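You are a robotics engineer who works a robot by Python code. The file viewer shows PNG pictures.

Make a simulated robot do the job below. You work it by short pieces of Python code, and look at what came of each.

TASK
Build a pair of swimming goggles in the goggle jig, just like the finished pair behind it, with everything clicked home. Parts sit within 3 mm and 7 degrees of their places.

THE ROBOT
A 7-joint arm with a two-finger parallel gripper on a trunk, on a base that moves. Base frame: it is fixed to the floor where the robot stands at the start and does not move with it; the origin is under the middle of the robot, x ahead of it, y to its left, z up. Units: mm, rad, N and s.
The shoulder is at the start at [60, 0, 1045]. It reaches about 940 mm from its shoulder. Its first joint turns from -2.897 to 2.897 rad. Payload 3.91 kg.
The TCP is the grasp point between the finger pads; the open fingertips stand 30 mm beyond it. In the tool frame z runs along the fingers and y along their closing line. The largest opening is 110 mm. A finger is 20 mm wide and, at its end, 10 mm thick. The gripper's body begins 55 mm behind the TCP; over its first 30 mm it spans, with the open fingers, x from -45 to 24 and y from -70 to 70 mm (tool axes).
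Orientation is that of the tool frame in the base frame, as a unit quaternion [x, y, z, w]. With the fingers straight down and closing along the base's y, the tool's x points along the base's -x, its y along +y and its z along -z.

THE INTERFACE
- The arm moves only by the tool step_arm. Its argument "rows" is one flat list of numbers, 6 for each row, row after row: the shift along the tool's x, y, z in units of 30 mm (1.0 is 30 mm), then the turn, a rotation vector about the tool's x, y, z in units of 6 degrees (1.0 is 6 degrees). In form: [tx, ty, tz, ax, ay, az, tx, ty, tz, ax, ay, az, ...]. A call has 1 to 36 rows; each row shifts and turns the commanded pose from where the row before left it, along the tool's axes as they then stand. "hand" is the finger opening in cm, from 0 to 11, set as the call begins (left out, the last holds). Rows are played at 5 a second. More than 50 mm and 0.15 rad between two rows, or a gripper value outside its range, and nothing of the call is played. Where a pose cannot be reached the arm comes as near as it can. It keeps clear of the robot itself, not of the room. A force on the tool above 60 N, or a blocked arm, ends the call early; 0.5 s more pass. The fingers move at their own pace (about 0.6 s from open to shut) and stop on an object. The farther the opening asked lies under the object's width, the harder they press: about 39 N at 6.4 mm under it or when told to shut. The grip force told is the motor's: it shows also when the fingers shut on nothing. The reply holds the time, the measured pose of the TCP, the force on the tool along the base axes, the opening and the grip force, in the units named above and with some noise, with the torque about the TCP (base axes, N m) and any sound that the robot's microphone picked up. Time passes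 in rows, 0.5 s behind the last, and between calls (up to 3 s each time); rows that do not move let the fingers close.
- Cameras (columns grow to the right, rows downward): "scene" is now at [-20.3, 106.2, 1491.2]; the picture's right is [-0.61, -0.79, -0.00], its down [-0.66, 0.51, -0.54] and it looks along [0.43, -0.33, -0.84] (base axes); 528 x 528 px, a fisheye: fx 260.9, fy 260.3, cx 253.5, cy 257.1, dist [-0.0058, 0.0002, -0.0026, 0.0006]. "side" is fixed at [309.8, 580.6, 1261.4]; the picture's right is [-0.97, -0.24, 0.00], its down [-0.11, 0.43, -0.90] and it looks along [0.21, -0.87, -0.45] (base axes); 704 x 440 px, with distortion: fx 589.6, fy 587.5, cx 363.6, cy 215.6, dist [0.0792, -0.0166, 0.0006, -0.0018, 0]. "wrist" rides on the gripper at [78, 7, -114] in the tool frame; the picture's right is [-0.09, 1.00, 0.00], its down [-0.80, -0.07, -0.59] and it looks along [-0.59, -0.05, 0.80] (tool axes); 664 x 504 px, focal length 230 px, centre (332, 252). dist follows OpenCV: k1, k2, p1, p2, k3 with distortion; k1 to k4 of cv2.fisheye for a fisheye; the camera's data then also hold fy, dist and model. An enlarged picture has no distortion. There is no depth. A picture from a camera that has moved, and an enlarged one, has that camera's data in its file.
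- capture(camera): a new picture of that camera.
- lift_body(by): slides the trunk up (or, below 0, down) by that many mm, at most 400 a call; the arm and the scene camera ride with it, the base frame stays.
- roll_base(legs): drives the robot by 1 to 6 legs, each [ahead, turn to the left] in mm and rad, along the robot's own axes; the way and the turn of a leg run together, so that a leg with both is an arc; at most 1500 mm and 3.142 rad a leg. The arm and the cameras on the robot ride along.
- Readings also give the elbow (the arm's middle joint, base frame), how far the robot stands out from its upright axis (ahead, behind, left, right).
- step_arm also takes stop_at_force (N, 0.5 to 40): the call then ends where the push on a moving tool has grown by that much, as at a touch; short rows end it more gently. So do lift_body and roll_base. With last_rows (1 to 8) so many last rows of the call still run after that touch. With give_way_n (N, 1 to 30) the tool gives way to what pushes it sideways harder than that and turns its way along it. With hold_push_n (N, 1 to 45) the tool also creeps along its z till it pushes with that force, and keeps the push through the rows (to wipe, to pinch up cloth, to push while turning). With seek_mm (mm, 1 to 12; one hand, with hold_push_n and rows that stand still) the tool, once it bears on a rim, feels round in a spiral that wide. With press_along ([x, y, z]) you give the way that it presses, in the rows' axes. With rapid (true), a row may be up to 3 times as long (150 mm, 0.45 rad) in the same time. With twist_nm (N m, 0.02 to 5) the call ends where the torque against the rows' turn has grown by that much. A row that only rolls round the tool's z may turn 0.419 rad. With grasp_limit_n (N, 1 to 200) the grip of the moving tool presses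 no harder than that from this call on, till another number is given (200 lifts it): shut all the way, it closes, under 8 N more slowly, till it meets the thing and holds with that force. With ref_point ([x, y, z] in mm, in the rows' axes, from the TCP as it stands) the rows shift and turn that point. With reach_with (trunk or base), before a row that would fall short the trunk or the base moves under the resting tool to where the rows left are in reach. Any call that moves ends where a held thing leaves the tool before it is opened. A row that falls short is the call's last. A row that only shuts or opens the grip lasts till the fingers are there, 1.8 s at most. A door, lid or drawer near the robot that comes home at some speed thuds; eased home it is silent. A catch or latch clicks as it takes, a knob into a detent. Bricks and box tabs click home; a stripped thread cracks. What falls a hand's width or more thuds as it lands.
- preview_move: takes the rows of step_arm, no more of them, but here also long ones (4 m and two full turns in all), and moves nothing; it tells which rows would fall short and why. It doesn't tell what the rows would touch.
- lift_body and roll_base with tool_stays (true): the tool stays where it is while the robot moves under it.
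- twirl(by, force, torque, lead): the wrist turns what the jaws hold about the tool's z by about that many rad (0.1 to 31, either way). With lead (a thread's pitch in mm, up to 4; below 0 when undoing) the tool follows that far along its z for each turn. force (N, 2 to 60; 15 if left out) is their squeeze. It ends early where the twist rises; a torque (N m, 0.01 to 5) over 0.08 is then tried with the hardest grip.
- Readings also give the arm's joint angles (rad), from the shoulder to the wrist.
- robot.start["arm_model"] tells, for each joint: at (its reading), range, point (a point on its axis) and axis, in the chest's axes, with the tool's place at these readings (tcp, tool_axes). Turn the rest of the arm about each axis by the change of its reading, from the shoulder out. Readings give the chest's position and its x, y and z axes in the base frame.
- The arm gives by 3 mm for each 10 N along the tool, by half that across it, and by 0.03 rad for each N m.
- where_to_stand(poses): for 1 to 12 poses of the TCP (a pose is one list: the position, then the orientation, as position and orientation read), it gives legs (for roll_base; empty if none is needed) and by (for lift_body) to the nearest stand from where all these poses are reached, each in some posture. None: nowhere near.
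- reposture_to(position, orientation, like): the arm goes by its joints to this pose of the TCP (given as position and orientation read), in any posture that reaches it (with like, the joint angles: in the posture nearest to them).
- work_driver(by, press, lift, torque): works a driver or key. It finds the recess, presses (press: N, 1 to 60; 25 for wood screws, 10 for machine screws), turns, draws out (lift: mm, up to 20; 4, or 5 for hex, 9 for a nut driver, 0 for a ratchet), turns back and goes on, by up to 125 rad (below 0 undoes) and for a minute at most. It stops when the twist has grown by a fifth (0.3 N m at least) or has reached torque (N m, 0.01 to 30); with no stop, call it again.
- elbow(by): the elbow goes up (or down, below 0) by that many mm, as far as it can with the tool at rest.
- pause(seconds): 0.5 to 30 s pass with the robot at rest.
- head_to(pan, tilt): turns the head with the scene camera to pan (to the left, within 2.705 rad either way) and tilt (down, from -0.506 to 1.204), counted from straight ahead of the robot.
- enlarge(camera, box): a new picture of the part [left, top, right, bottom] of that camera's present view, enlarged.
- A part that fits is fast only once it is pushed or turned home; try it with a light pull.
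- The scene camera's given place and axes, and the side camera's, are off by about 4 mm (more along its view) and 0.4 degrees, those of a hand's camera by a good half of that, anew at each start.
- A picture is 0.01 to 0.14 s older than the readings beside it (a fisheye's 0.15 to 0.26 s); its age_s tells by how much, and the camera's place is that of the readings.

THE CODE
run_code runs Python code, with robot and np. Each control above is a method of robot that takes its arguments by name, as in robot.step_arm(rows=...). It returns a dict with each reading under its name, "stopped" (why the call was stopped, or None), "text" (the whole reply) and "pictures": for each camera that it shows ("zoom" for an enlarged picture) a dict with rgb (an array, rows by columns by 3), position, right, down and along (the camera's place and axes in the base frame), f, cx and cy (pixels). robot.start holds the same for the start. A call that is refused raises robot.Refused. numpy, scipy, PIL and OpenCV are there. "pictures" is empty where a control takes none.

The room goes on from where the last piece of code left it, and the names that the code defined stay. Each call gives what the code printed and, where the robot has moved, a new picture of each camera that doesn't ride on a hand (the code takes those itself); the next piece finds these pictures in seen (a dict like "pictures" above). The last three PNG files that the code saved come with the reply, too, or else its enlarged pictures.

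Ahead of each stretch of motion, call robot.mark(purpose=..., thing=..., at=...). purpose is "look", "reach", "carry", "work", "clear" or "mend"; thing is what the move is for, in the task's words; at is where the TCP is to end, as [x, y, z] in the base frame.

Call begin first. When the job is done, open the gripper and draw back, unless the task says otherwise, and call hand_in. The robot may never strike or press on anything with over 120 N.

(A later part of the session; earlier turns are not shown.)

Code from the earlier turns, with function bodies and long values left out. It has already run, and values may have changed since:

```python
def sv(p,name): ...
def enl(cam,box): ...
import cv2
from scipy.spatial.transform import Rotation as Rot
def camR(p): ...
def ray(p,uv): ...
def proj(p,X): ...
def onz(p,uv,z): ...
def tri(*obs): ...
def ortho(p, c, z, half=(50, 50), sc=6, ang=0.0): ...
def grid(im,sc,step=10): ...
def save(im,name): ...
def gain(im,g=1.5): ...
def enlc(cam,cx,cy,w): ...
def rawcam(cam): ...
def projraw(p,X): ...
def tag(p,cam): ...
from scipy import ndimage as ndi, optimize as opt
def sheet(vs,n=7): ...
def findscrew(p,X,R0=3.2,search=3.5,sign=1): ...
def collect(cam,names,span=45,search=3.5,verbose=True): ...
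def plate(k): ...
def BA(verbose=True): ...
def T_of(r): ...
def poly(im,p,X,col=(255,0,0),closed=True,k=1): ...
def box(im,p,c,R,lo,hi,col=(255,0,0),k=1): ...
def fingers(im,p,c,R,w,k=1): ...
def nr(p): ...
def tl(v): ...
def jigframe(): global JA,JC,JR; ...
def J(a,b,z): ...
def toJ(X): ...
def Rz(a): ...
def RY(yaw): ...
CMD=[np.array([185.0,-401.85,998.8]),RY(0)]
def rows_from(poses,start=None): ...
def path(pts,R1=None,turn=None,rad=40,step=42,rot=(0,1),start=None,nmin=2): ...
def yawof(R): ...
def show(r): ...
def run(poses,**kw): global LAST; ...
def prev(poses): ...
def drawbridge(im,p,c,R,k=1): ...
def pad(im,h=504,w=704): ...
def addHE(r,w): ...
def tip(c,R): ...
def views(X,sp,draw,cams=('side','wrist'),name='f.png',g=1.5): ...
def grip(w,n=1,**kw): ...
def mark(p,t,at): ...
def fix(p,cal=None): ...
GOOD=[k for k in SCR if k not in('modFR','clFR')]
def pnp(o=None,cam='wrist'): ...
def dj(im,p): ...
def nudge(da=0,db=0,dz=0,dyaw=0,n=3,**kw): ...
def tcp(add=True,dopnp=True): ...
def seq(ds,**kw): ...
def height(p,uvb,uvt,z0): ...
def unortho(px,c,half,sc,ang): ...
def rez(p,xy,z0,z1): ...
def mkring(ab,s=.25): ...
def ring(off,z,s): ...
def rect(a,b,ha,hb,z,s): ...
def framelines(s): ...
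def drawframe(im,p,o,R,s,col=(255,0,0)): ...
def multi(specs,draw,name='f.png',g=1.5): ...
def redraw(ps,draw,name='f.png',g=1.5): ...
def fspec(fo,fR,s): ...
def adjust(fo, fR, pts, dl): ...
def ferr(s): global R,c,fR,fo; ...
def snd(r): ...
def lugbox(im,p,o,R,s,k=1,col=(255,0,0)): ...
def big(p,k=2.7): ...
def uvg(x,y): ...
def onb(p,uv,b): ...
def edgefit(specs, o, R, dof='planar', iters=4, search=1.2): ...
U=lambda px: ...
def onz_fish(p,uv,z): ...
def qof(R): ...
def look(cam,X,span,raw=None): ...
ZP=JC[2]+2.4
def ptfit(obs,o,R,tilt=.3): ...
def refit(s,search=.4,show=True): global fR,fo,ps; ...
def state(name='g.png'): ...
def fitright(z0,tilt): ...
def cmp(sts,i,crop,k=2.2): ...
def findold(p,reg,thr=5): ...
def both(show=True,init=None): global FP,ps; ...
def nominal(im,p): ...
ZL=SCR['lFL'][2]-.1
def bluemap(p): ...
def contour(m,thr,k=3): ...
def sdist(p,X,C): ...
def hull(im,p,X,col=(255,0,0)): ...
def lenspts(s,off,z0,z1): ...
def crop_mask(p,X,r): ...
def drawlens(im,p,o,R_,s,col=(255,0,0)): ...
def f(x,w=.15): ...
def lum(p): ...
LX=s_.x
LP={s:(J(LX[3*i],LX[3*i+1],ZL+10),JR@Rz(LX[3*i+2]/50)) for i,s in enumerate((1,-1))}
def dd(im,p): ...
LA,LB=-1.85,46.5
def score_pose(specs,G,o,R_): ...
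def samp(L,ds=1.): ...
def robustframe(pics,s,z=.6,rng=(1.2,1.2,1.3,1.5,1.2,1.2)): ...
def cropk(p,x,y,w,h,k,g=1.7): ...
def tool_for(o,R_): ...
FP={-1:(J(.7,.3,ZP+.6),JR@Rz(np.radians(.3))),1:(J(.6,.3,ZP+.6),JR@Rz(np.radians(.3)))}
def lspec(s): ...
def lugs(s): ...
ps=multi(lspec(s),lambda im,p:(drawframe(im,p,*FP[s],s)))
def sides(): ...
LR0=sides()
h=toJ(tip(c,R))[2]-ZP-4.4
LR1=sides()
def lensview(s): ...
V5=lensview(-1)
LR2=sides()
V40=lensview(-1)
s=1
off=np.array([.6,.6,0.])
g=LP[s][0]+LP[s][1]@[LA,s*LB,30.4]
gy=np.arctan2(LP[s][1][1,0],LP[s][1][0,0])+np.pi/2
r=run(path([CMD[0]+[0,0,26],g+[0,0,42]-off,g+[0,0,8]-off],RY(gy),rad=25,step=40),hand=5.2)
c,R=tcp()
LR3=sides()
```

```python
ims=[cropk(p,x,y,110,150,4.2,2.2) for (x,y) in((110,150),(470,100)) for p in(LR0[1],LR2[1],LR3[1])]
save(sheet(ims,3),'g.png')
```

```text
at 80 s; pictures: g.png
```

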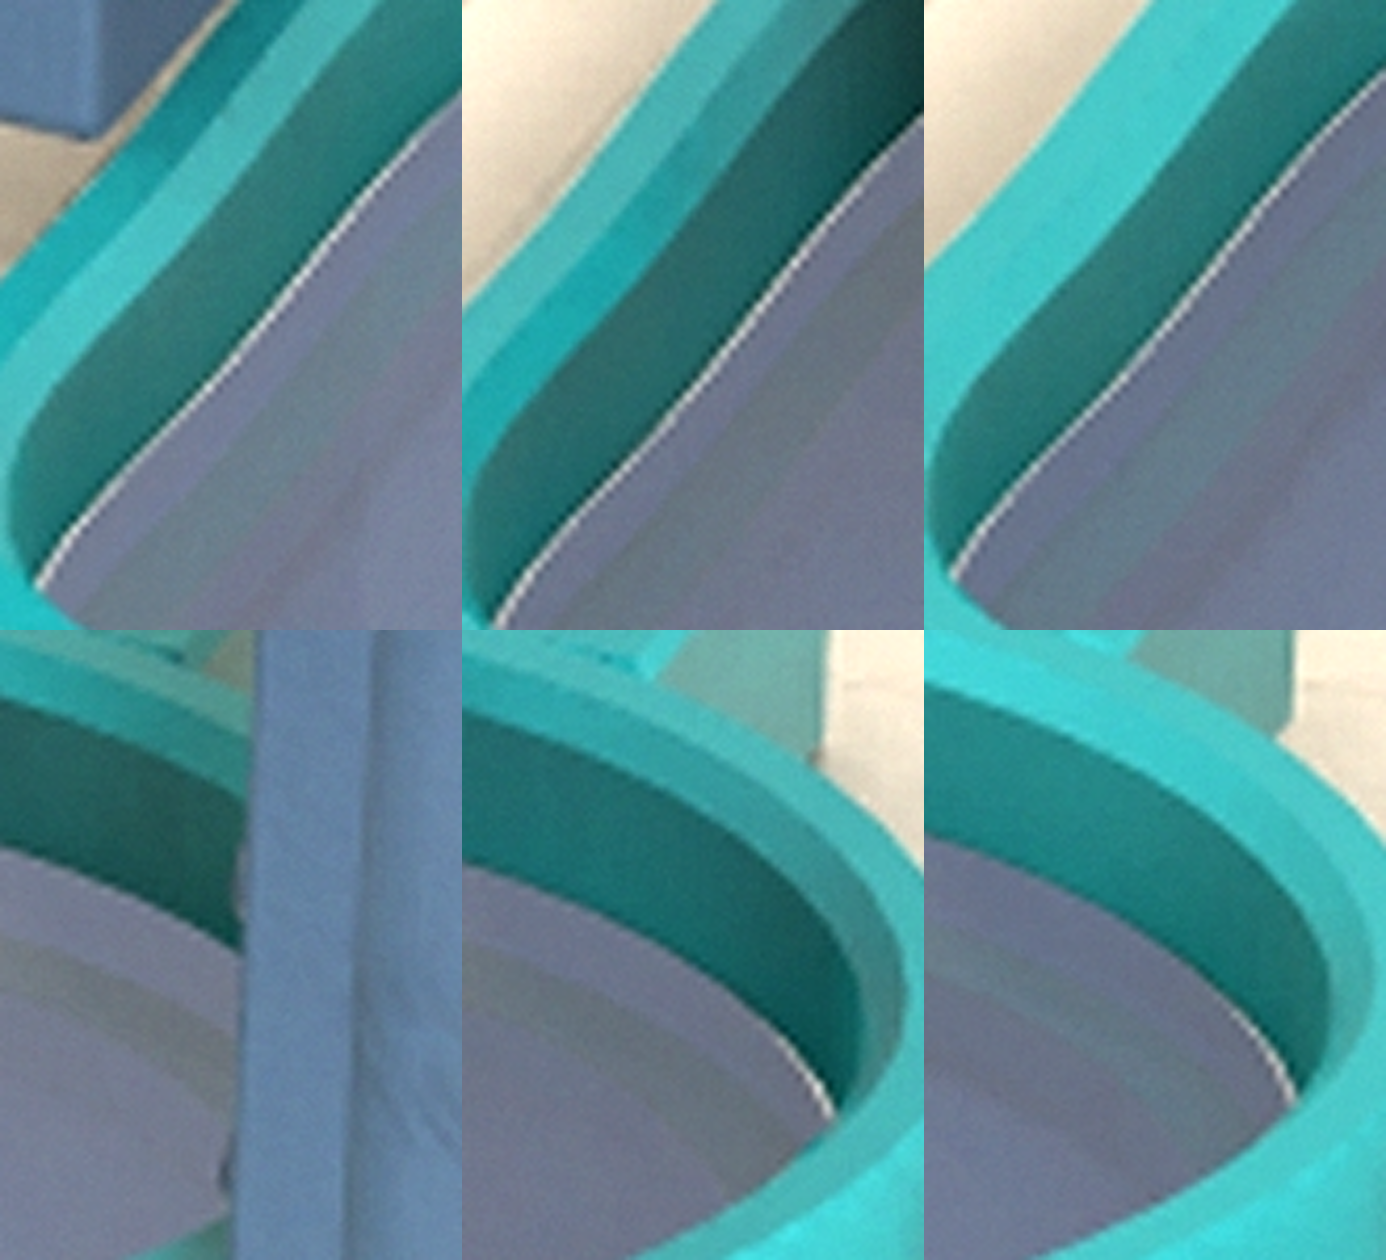

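```python
r=seq([(-1.0,0.1,-2.6),(-.8,0,-2.6),(0,0,-1.4),(0,0,-.7),(0,0,-.6)],stop_at_force=2.5)
c,R=tcp();e=LP[s][1].T@(c-g);hh=tip(c,R)[2]-ZL-10;print('tip rel',e,'tip over rail',hh)
if r['stopped']: CMD[0][2]=c[2]
if hh<.7 and abs(e[0])<1.5:
    r=grip(0,n=3,grasp_limit_n=14)
    c,R=tcp();print('tip rel',LP[s][1].T@(c-g),'tip over rail',tip(c,R)[2]-ZL-10)
ps=multi([('side',g+[0,0,-28],70),('wrist',g+[0,0,-29],80)],lambda im,p:(drawlens(im,p,*LP[s],s),))
```

```text
t 81.6 stop stopped in row 5: the force on the tool changed by as much as was asked; the commanded pose now lies on the row's line, as far along as the tool got pos [525.8  64.3 793.8] J [ -1.94 284.81 763.8 ] yaw 78.07 err [ 1.84 -0.51  0.66] [ 0.09  0.07 -0.12] F [0.0, -0.7, 0.7] T [0.02, 0.07, -0.03] w 52.0 0.0 q [-2.8, -1.183, -1.969, 2.225, -1.475, 1.03, 0.115]
    {"joints allow a turn about the tool's z of": [2.793, -3.142], 'stopped in row 5': "the force on the tool changed by as much as was asked; the commanded pose now lies on the row's line, as far along as the tool got"}
pnp 2 [-0.43 -0.36  1.52] [-0.03  0.03  0.01] cost 3.1
tip rel [-0.25 -0.88 -0.14] tip over rail 0.2646493089281421
t 83.4 stop None pos [526.4  64.9 794.1] J [ -1.47 285.51 764.1 ] yaw 78.07 err [2.44 0.09 1.19] [ 0.02  0.16 -0.12] F [0.3, -0.5, 0.9] T [0.04, 0.01, -0.03] w 37.9 12.1 q [-2.801, -1.183, -1.969, 2.224, -1.475, 1.031, 0.117]
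    {'mean force': [-0.04, -0.09, 0.36], "joints allow a turn about the tool's z of": [2.793, -3.142]}
no screws
tip rel [-2.16  0.17  1.63] tip over rail 2.0289754079587965
at 83 s; pictures: scene, side, f.png
```

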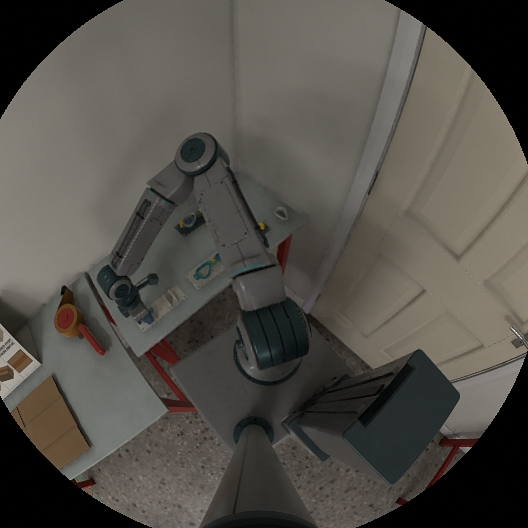

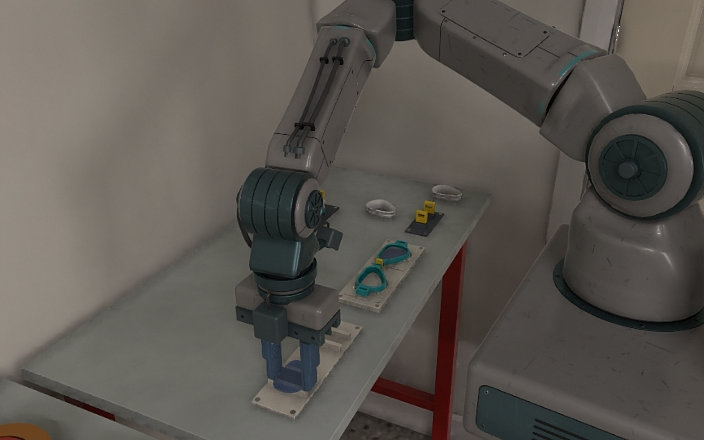

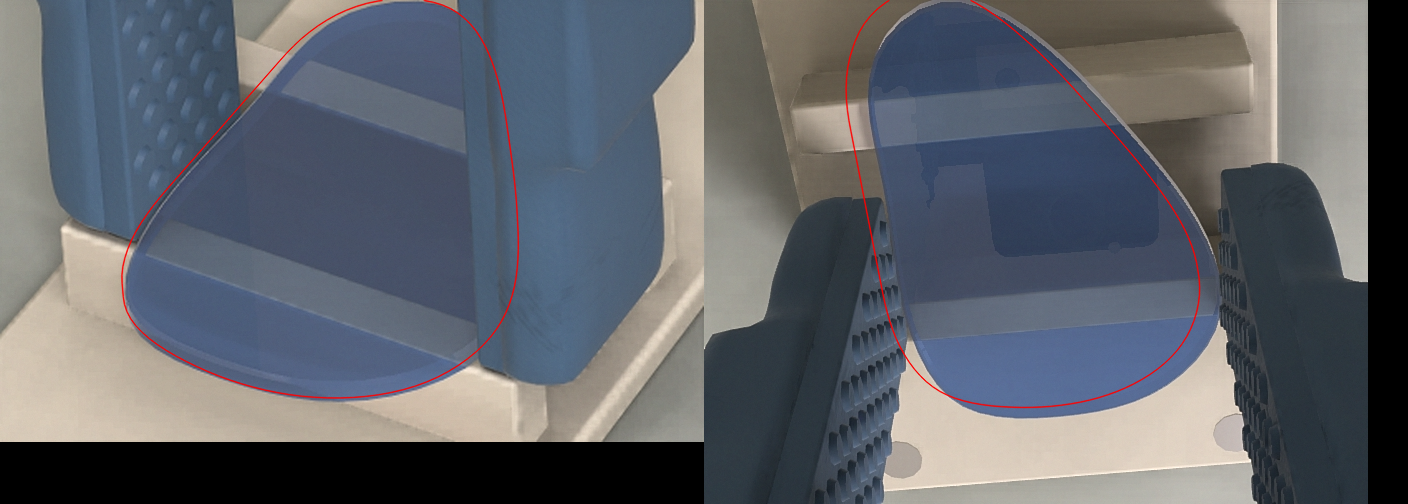

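```python
c=g+LP[s][1]@[0.1,-.88,-.14]
held=(R.T@(LP[s][0]-c),R.T@LP[s][1])
FP[1]=(J(.7,.6,ZP+1.5),JR@Rz(np.radians(.4)))
tg,Rt=tool_for(FP[s][0]+[0,0,9],FP[s][1])
off=np.array([.3,-.2,.3])
mark('carry','left lens',tg)
r=run(path([CMD[0]+[0,0,38],tg+[0,0,32]-off,tg+[0,0,5]-off],Rt,rad=22,step=36))
c,R=tcp();lo,lR=c+R@held[0],R@held[1];print(toJ(lo),np.degrees(Rot.from_matrix(JR.T@lR).as_rotvec()))
ps=multi(lspec(s),lambda im,p:(drawlens(im,p,lo,lR,s,(255,255,0)),drawframe(im,p,*FP[s],s)))
```

```text
t 86.1 stop None pos [ 481.4 -170.8  807.6] J [ -0.07  45.56 777.6 ] yaw 79.04 err [ 1.46 -1.14  2.93] [ 0.07 -0.09  0.  ] F [-0.3, -0.2, -1.0] T [0.01, 0.01, 0.0] w 37.9 11.6 q [-2.105, -1.105, -1.958, 2.351, -1.47, 0.981, -0.489]
    {"joints allow a turn about the tool's z of": [3.665, -2.443]}
pnp 1 [-0.33 -1.   -1.42] [-0.07  0.12 -0.04] cost 4.5
[  1.02  -1.71 776.79] [-0.17 -0.02  0.38]
at 86 s; pictures: scene, side, f.png
```

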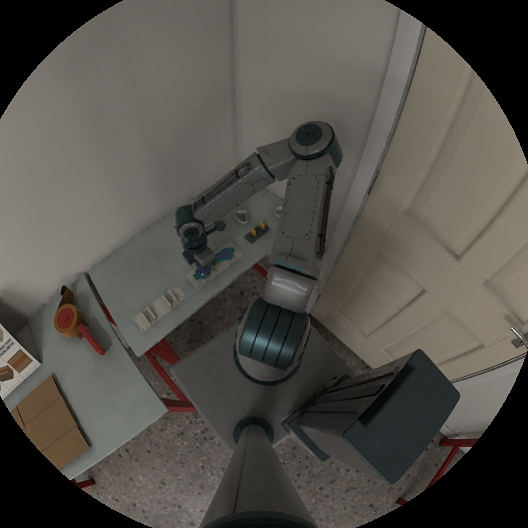

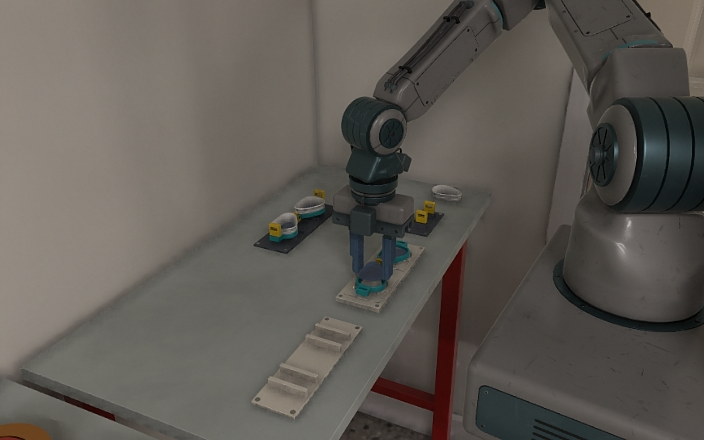

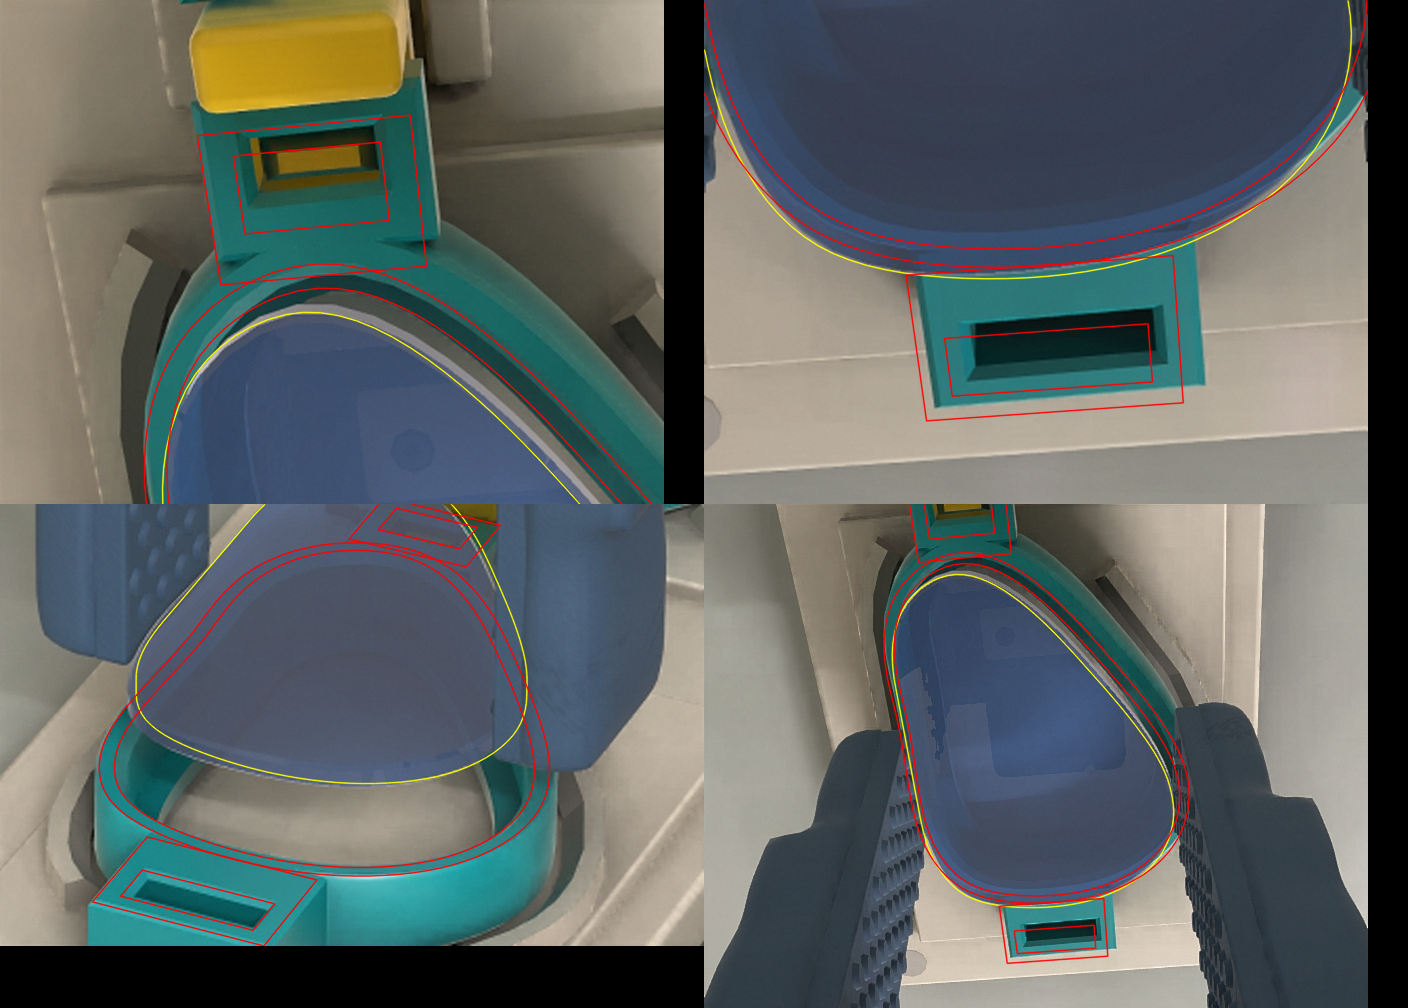

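```python
pnp0=pnp
def pnp(o=None,cam='wrist'):
    if o is not None: return pnp0(o,cam)
    for it in range(2):
        o,v=collect(cam,GOOD,search=4.5 if it==0 else 3,verbose=False)
        pnp0(o,cam)
        if len(o)>=4: break
    pnp.v=v;return o
pnp();save(sheet(pnp.v,7),'scr.png')
c,R=tcp();lo,lR=c+R@held[0],R@held[1];print(toJ(lo))
ps=[fix(p) for p in ps]
redraw(ps,lambda im,p:(drawlens(im,p,lo,lR,s,(255,255,0)),drawframe(im,p,*FP[s],s)))
```

```text
pnp 1 [-0.33 -1.   -1.42] [-0.07  0.12 -0.04] cost 4.5
pnp 1 [-0.33 -1.   -1.42] [-0.07  0.12 -0.04] cost 4.5
[  1.02  -1.71 776.79]
at 86 s; pictures: scr.png, f.png
```

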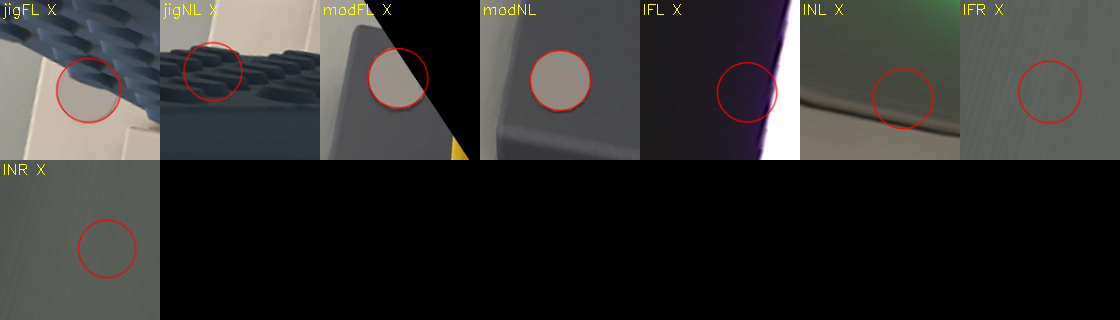

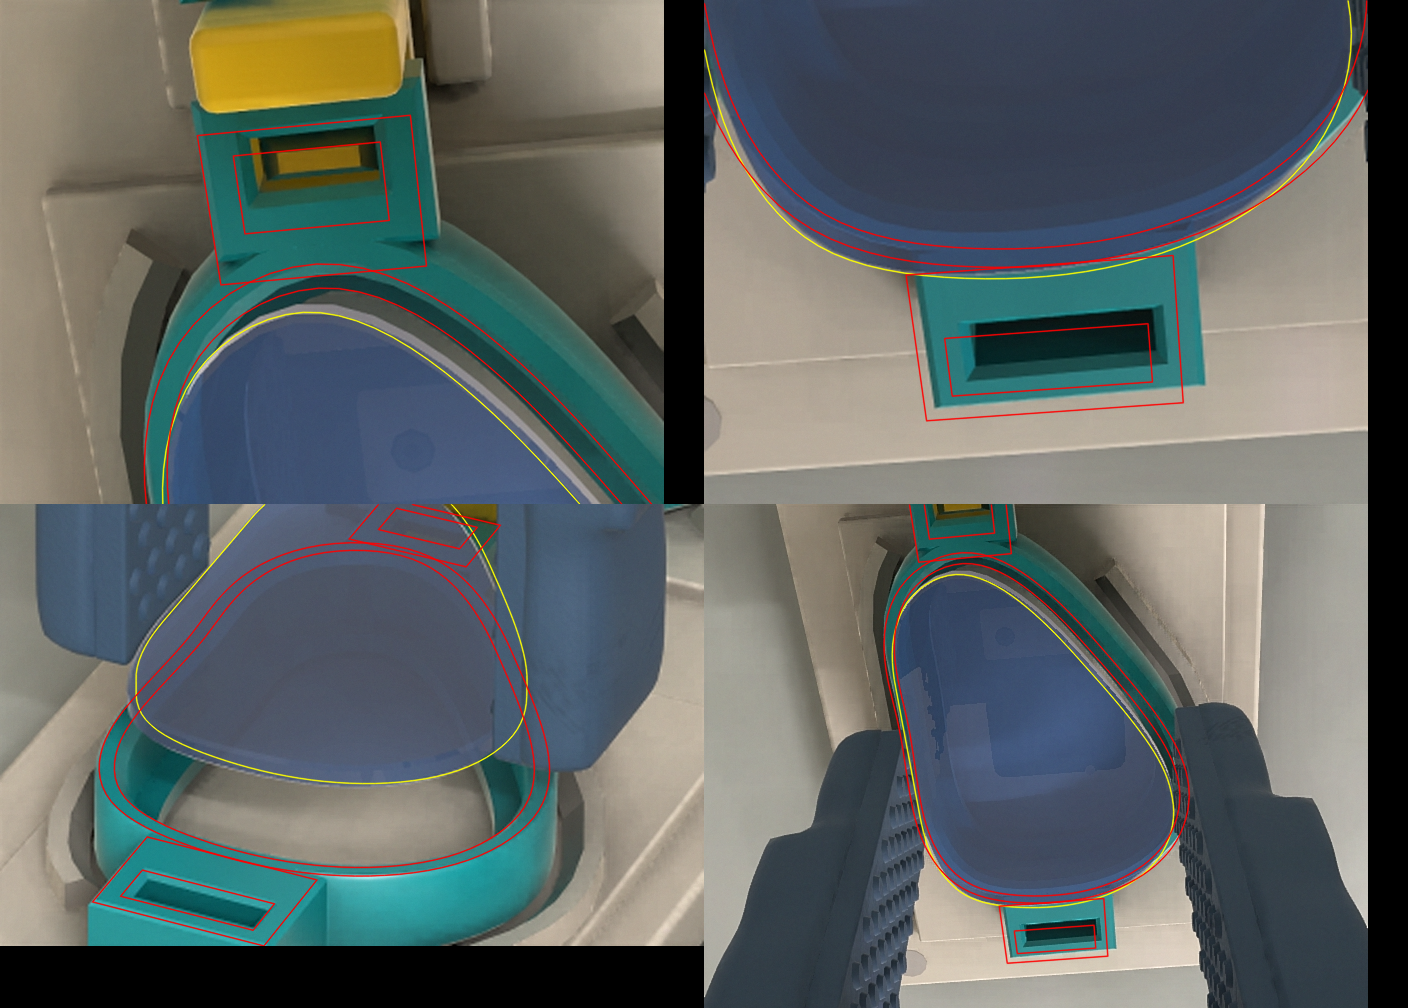

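```python
def lensfit(pics,o,R_,s,search=.8):
    specs=[]
    for p in pics:
        X=np.vstack([ring(LX[6],.4,s),ring(LX[6],2.0,s)]);uv=proj(p,X@R_.T+o).astype(np.float32)
        specs.append((p,[X[cv2.convexHull(uv,returnPoints=False)[:,0]]]))
    return edgefit(specs,o,R_,search=search)
o_,R_=adjust(*FP[s],[(6.6,7,9),(0,79,9)],[(-.5,-1.6,0),(-1.25,-1.4,0)])
o_,R_=edgefit([(p,lugs(s)) for p in ps[:2]],o_,R_,dof='4',search=.3)
lo2,lR2=lensfit([ps[0],ps[1]],lo+JR@[-.25,-.35,0],lR@Rz(-.005),s,search=.3)
m=np.array([0,s*45,0.]);d=JR.T@(o_+R_@(m+[0,0,9])-(lo2+lR2@m));print(d,np.degrees(Rot.from_matrix(R_@lR2.T).as_rotvec()))
held=(R.T@(lo2-c),R.T@lR2)
redraw(ps[:2],lambda im,p:(drawlens(im,p,lo2,lR2,s,(255,255,0)),drawframe(im,p,o_,R_,s)))
```

```text
fit: n 149 inliers 149 at [  0.32  -1.13 761.3 ] rot [0.   0.   0.94]
fit: n 64 inliers 64 at [  0.33  -2.15 776.79] rot [-0.17 -0.02 -0.31]
[-0.99  1.02 -6.35] [ 0.17 -0.01  1.25]
at 86 s; pictures: f.png
```

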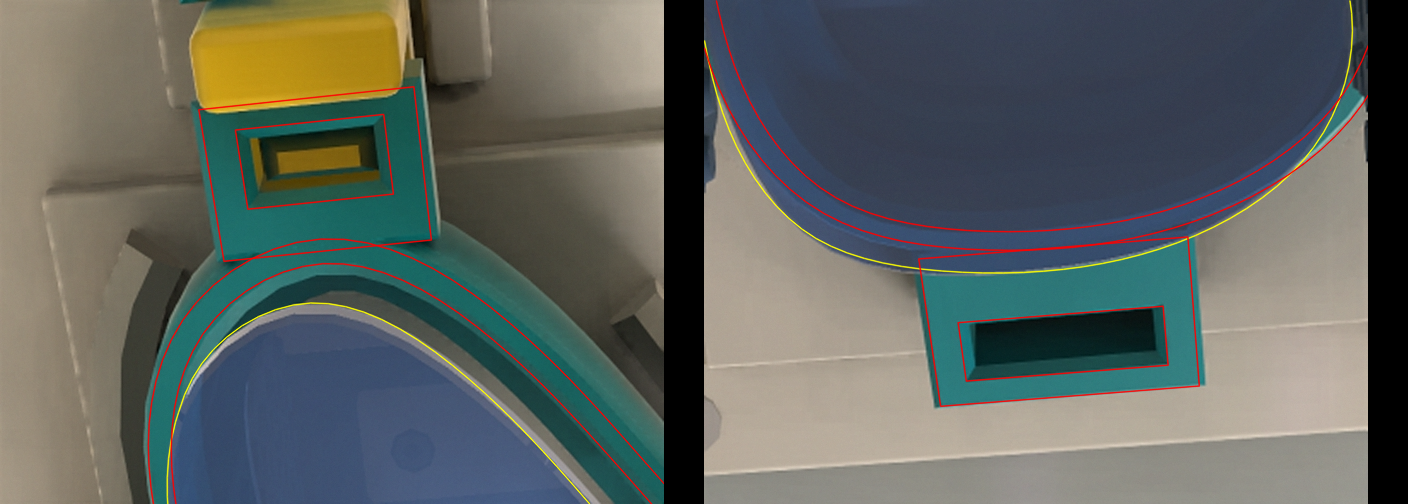

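```python
FW=(o_,R_)
r=nudge(-1.0,1.0,-6.1,1.15,n=4)
c,R=tcp();lo,lR=c+R@held[0],R@held[1]
ps=multi(lspec(s),lambda im,p:None)
def findlugs(pics,o,R_,s,rng=2.5):
    S=[samp(L,.5) for L in lugs(s)];S=[(np.vstack([a for a,b in S]),np.vstack([b for a,b in S]))]
    specs=[(p,S) for p in pics];G=[[ndi.gaussian_filter(p['rgb'][...,1].astype(float),1.3,order=k) for k in((0,1),(1,0))] for p in pics]
    best=max((score_pose(specs,G,o+JR@[a,b,z],R_),a,b,z) for a in np.arange(-rng,rng,.2) for b in np.arange(-rng,rng,.2) for z in np.arange(-1.5,1.6,.5))
    return edgefit([(p,lugs(s)) for p in pics],o+JR@np.array(best[1:]),R_,dof='4',search=.25)
o_,R_=findlugs(ps[:2],*FW,s)
d=JR.T@(o_+R_@(m+[0,0,9])-(lo+lR@m));print(d,np.degrees(Rot.from_matrix(R_@lR.T).as_rotvec()))
redraw(ps,lambda im,p:(drawlens(im,p,lo,lR,s,(255,255,0)),drawframe(im,p,o_,R_,s)) if p['cam']=='wrist' else None)
```

```text
t 87.3 stop None pos [ 479.8 -168.5  800.2] J [ -2.08  47.5  770.2 ] yaw 80.18 err [ 0.65 -0.01  1.63] [ 0.16 -0.01 -0.01] F [-0.4, -0.7, 0.6] T [0.0, 0.0, -0.03] w 37.9 11.7 q [-2.115, -1.115, -1.974, 2.354, -1.492, 0.976, -0.489]
    {"joints allow a turn about the tool's z of": [3.491, -2.443]}
pnp 1 [-0.08  0.24 -0.02] [0.02 0.01 0.02] cost 0.2
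pnp 1 [-0.08  0.25 -0.01] [0.02 0.01 0.03] cost 0.2
fit: n 130 inliers 130 at [  0.62  -0.18 760.87] rot [0.   0.   0.88]
[ 0.23 -1.48  0.22] [-0.04 -0.03  0.03]
at 87 s; pictures: scene, side, f.png
```

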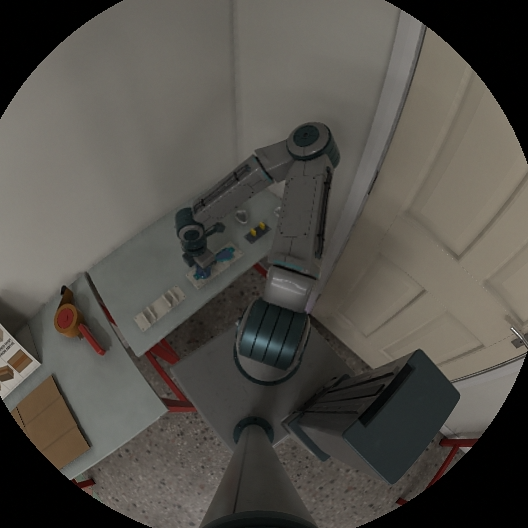

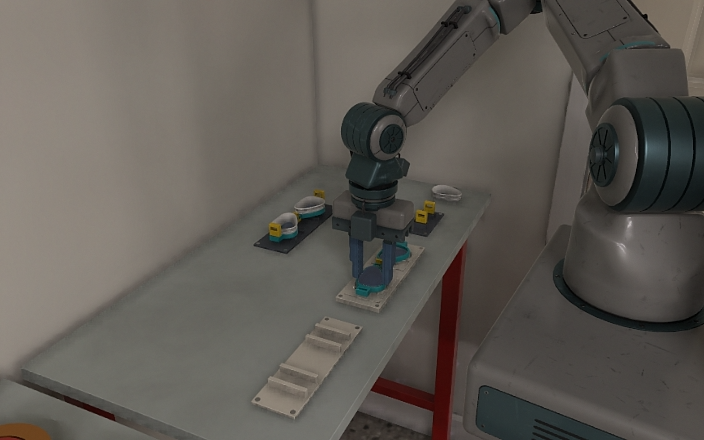

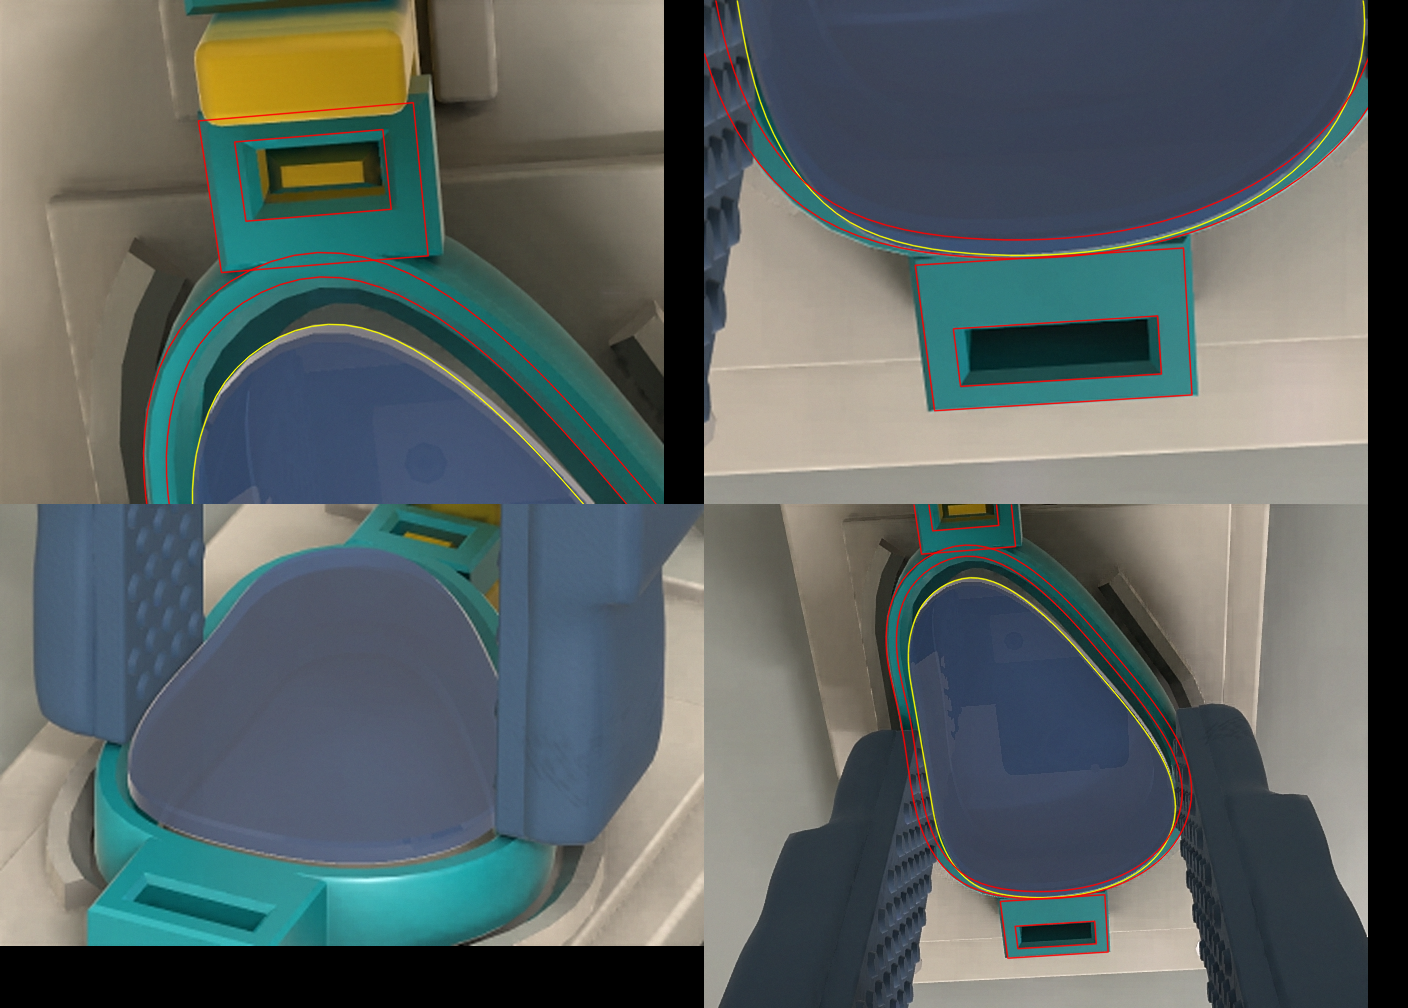

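```python
r=seq([(0.1,-.7,.4),(0.1,-.8,0)])
def lenscheck():
    global c,R,lo,lR,ps,o_,R_,d
    c,R=tcp();lo,lR=c+R@held[0],R@held[1]
    ps=multi(lspec(s),lambda im,p:None)
    o_,R_=findlugs(ps[:2],o_,R_,s)
    d=JR.T@(o_+R_@(m+[0,0,9])-(lo+lR@m));print(d,np.degrees(Rot.from_matrix(R_@lR.T).as_rotvec()))
    redraw(ps,lambda im,p:(drawlens(im,p,lo,lR,s,(255,255,0)),drawframe(im,p,o_,R_,s)) if p['cam']=='wrist' else None)
lenscheck()
if np.hypot(d[0],d[1])<.75:
    r=grip(4.3,grasp_limit_n=200);print(snd(r))
    ps=multi(lspec(s),lambda im,p:None,name='g.png')
```

```text
t 88.2 stop None pos [ 481.3 -170.7  800.3] J [ -0.18  45.64 770.3 ] yaw 80.18 err [ 2.24 -0.7   1.33] [ 0.16 -0.01 -0.01] F [0.1, -0.1, -0.3] T [0.01, -0.02, -0.02] w 37.9 11.7 q [-2.114, -1.115, -1.976, 2.351, -1.492, 0.976, -0.494]
    {"joints allow a turn about the tool's z of": [3.491, -2.443]}
pnp 1 [ 0.15 -2.01 -0.  ] [-0.04 -0.01 -0.06] cost 3.6
pnp 1 [ 0.15 -2.03 -0.01] [-0.04 -0.01 -0.06] cost 3.6
fit: n 134 inliers 134 at [  0.62  -0.62 760.44] rot [0.  0.  0.8]
[ 0.02  0.82 -0.06] [ 0.08 -0.05 -0.09]
at 88 s; pictures: scene, side, f.png
```

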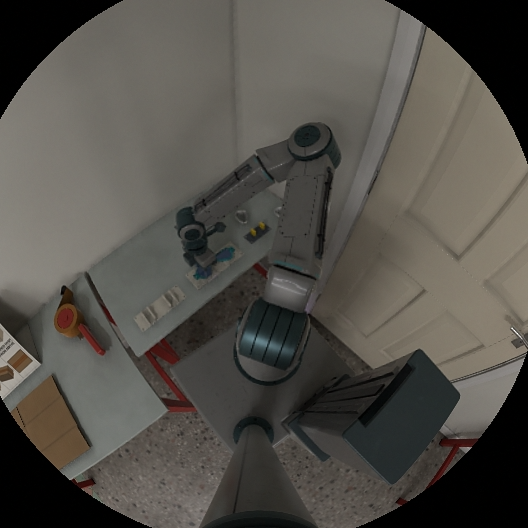

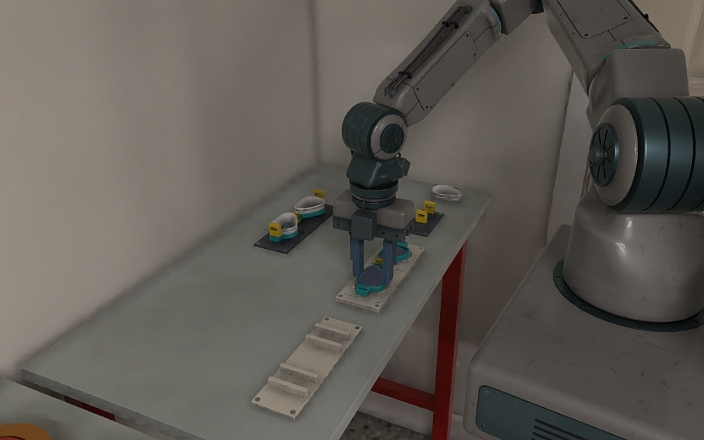

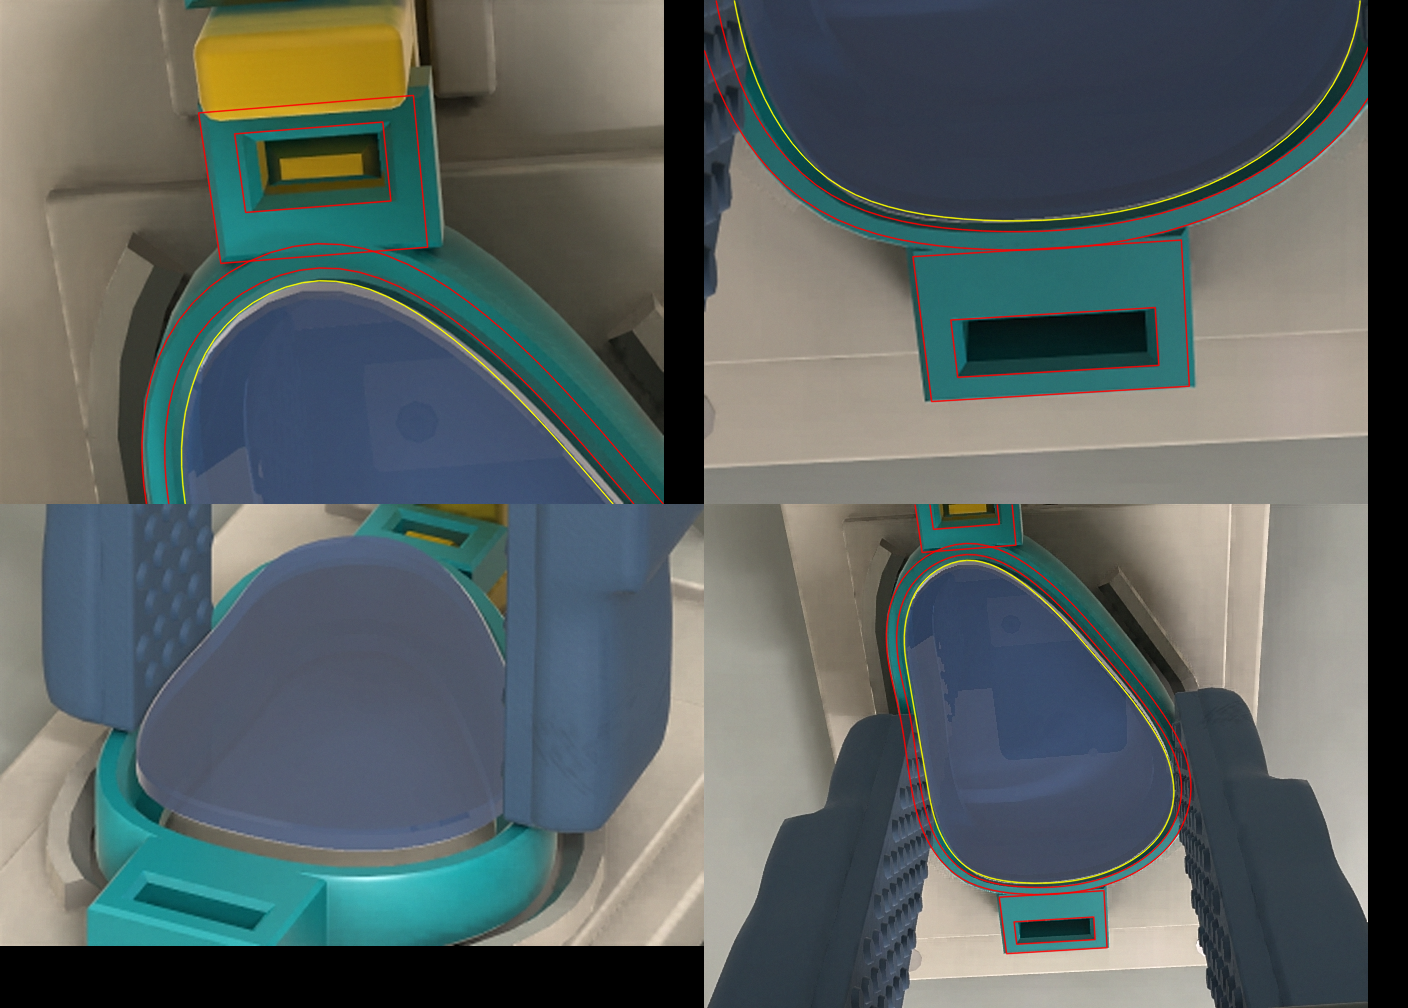

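```python
r=grip(4.3,grasp_limit_n=200);print(snd(r))
c,R=tcp();ps=multi(lspec(s),lambda im,p:None,name='f.png');LL0=sides()
```

```text
t 88.8 stop None pos [ 481.3 -170.5  800.2] J [ -0.22  45.83 770.2 ] yaw 80.18 err [ 2.24 -0.5   1.23] [ 0.16 -0.01 -0.01] F [-0.2, 0.4, -0.4] T [0.02, -0.01, 0.02] w 43.0 0.0 q [-2.114, -1.117, -1.976, 2.351, -1.492, 0.976, -0.494]
    {'mean force': [-0.22, -0.27, 0.33], "joints allow a turn about the tool's z of": [3.491, -2.443]}
['mean force: [-0.22, -0.27, 0.33]']
at 89 s; pictures: scene, side, f.png
```

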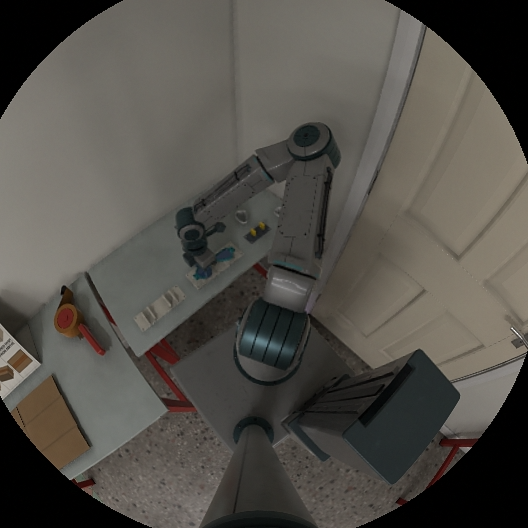

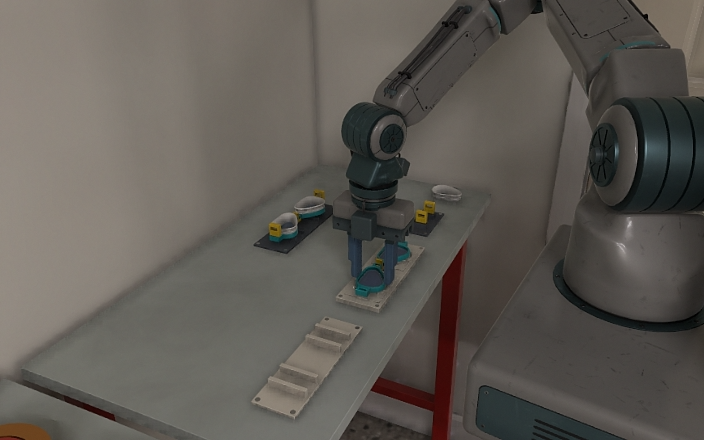

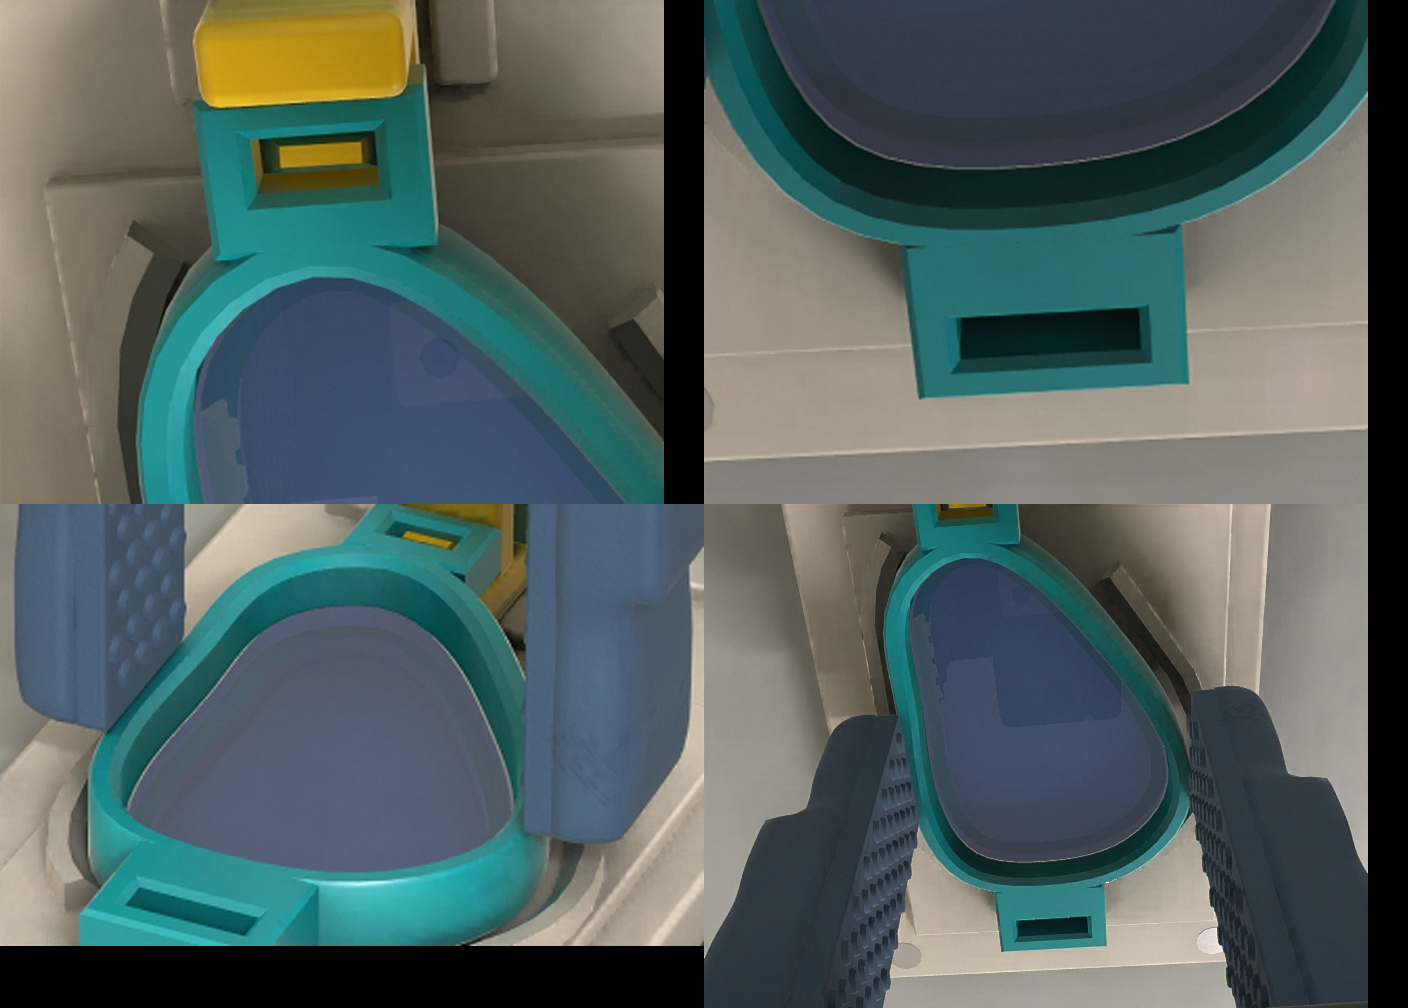

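```python
off=np.array([1.2,0,1.0])
tg=J(1.5,0,ZP+34)
mark('work','both lenses and frames',tg)
r=run(path([CMD[0]+[0,0,16],tg+[0,0,22]-off,tg+[0,0,9]-off],RY(JA),rad=10,rot=(.12,.92)),hand=8.0)
c,R=tcp();print(toJ(tip(c,R))-[0,0,ZP])
B0=sides()+[look('wrist',J(2,0,ZP+4),36),look('side',J(6,0,ZP+6),30)]
redraw(B0,nominal)
```

```text
t 92.7 stop None pos [ 473.1 -216.1  803.7] J [  0.55  -0.49 773.7 ] yaw -11.14 err [ 0.17 -0.3   2.49] [ 0.1  -0.13  0.01] F [-0.3, -0.4, -0.7] T [0.04, 0.0, 0.0] w 79.8 0.1 q [-2.056, -1.012, -2.059, 2.314, -1.41, 0.86, 0.923]
    {"joints allow a turn about the tool's z of": [2.269, -3.84]}
pnp 8 [-0.33 -0.01  1.07] [ 0.08 -0.06  0.07] cost 3.4
[ 0.94 -0.33 13.59]
at 93 s; pictures: scene, side, f.png
```

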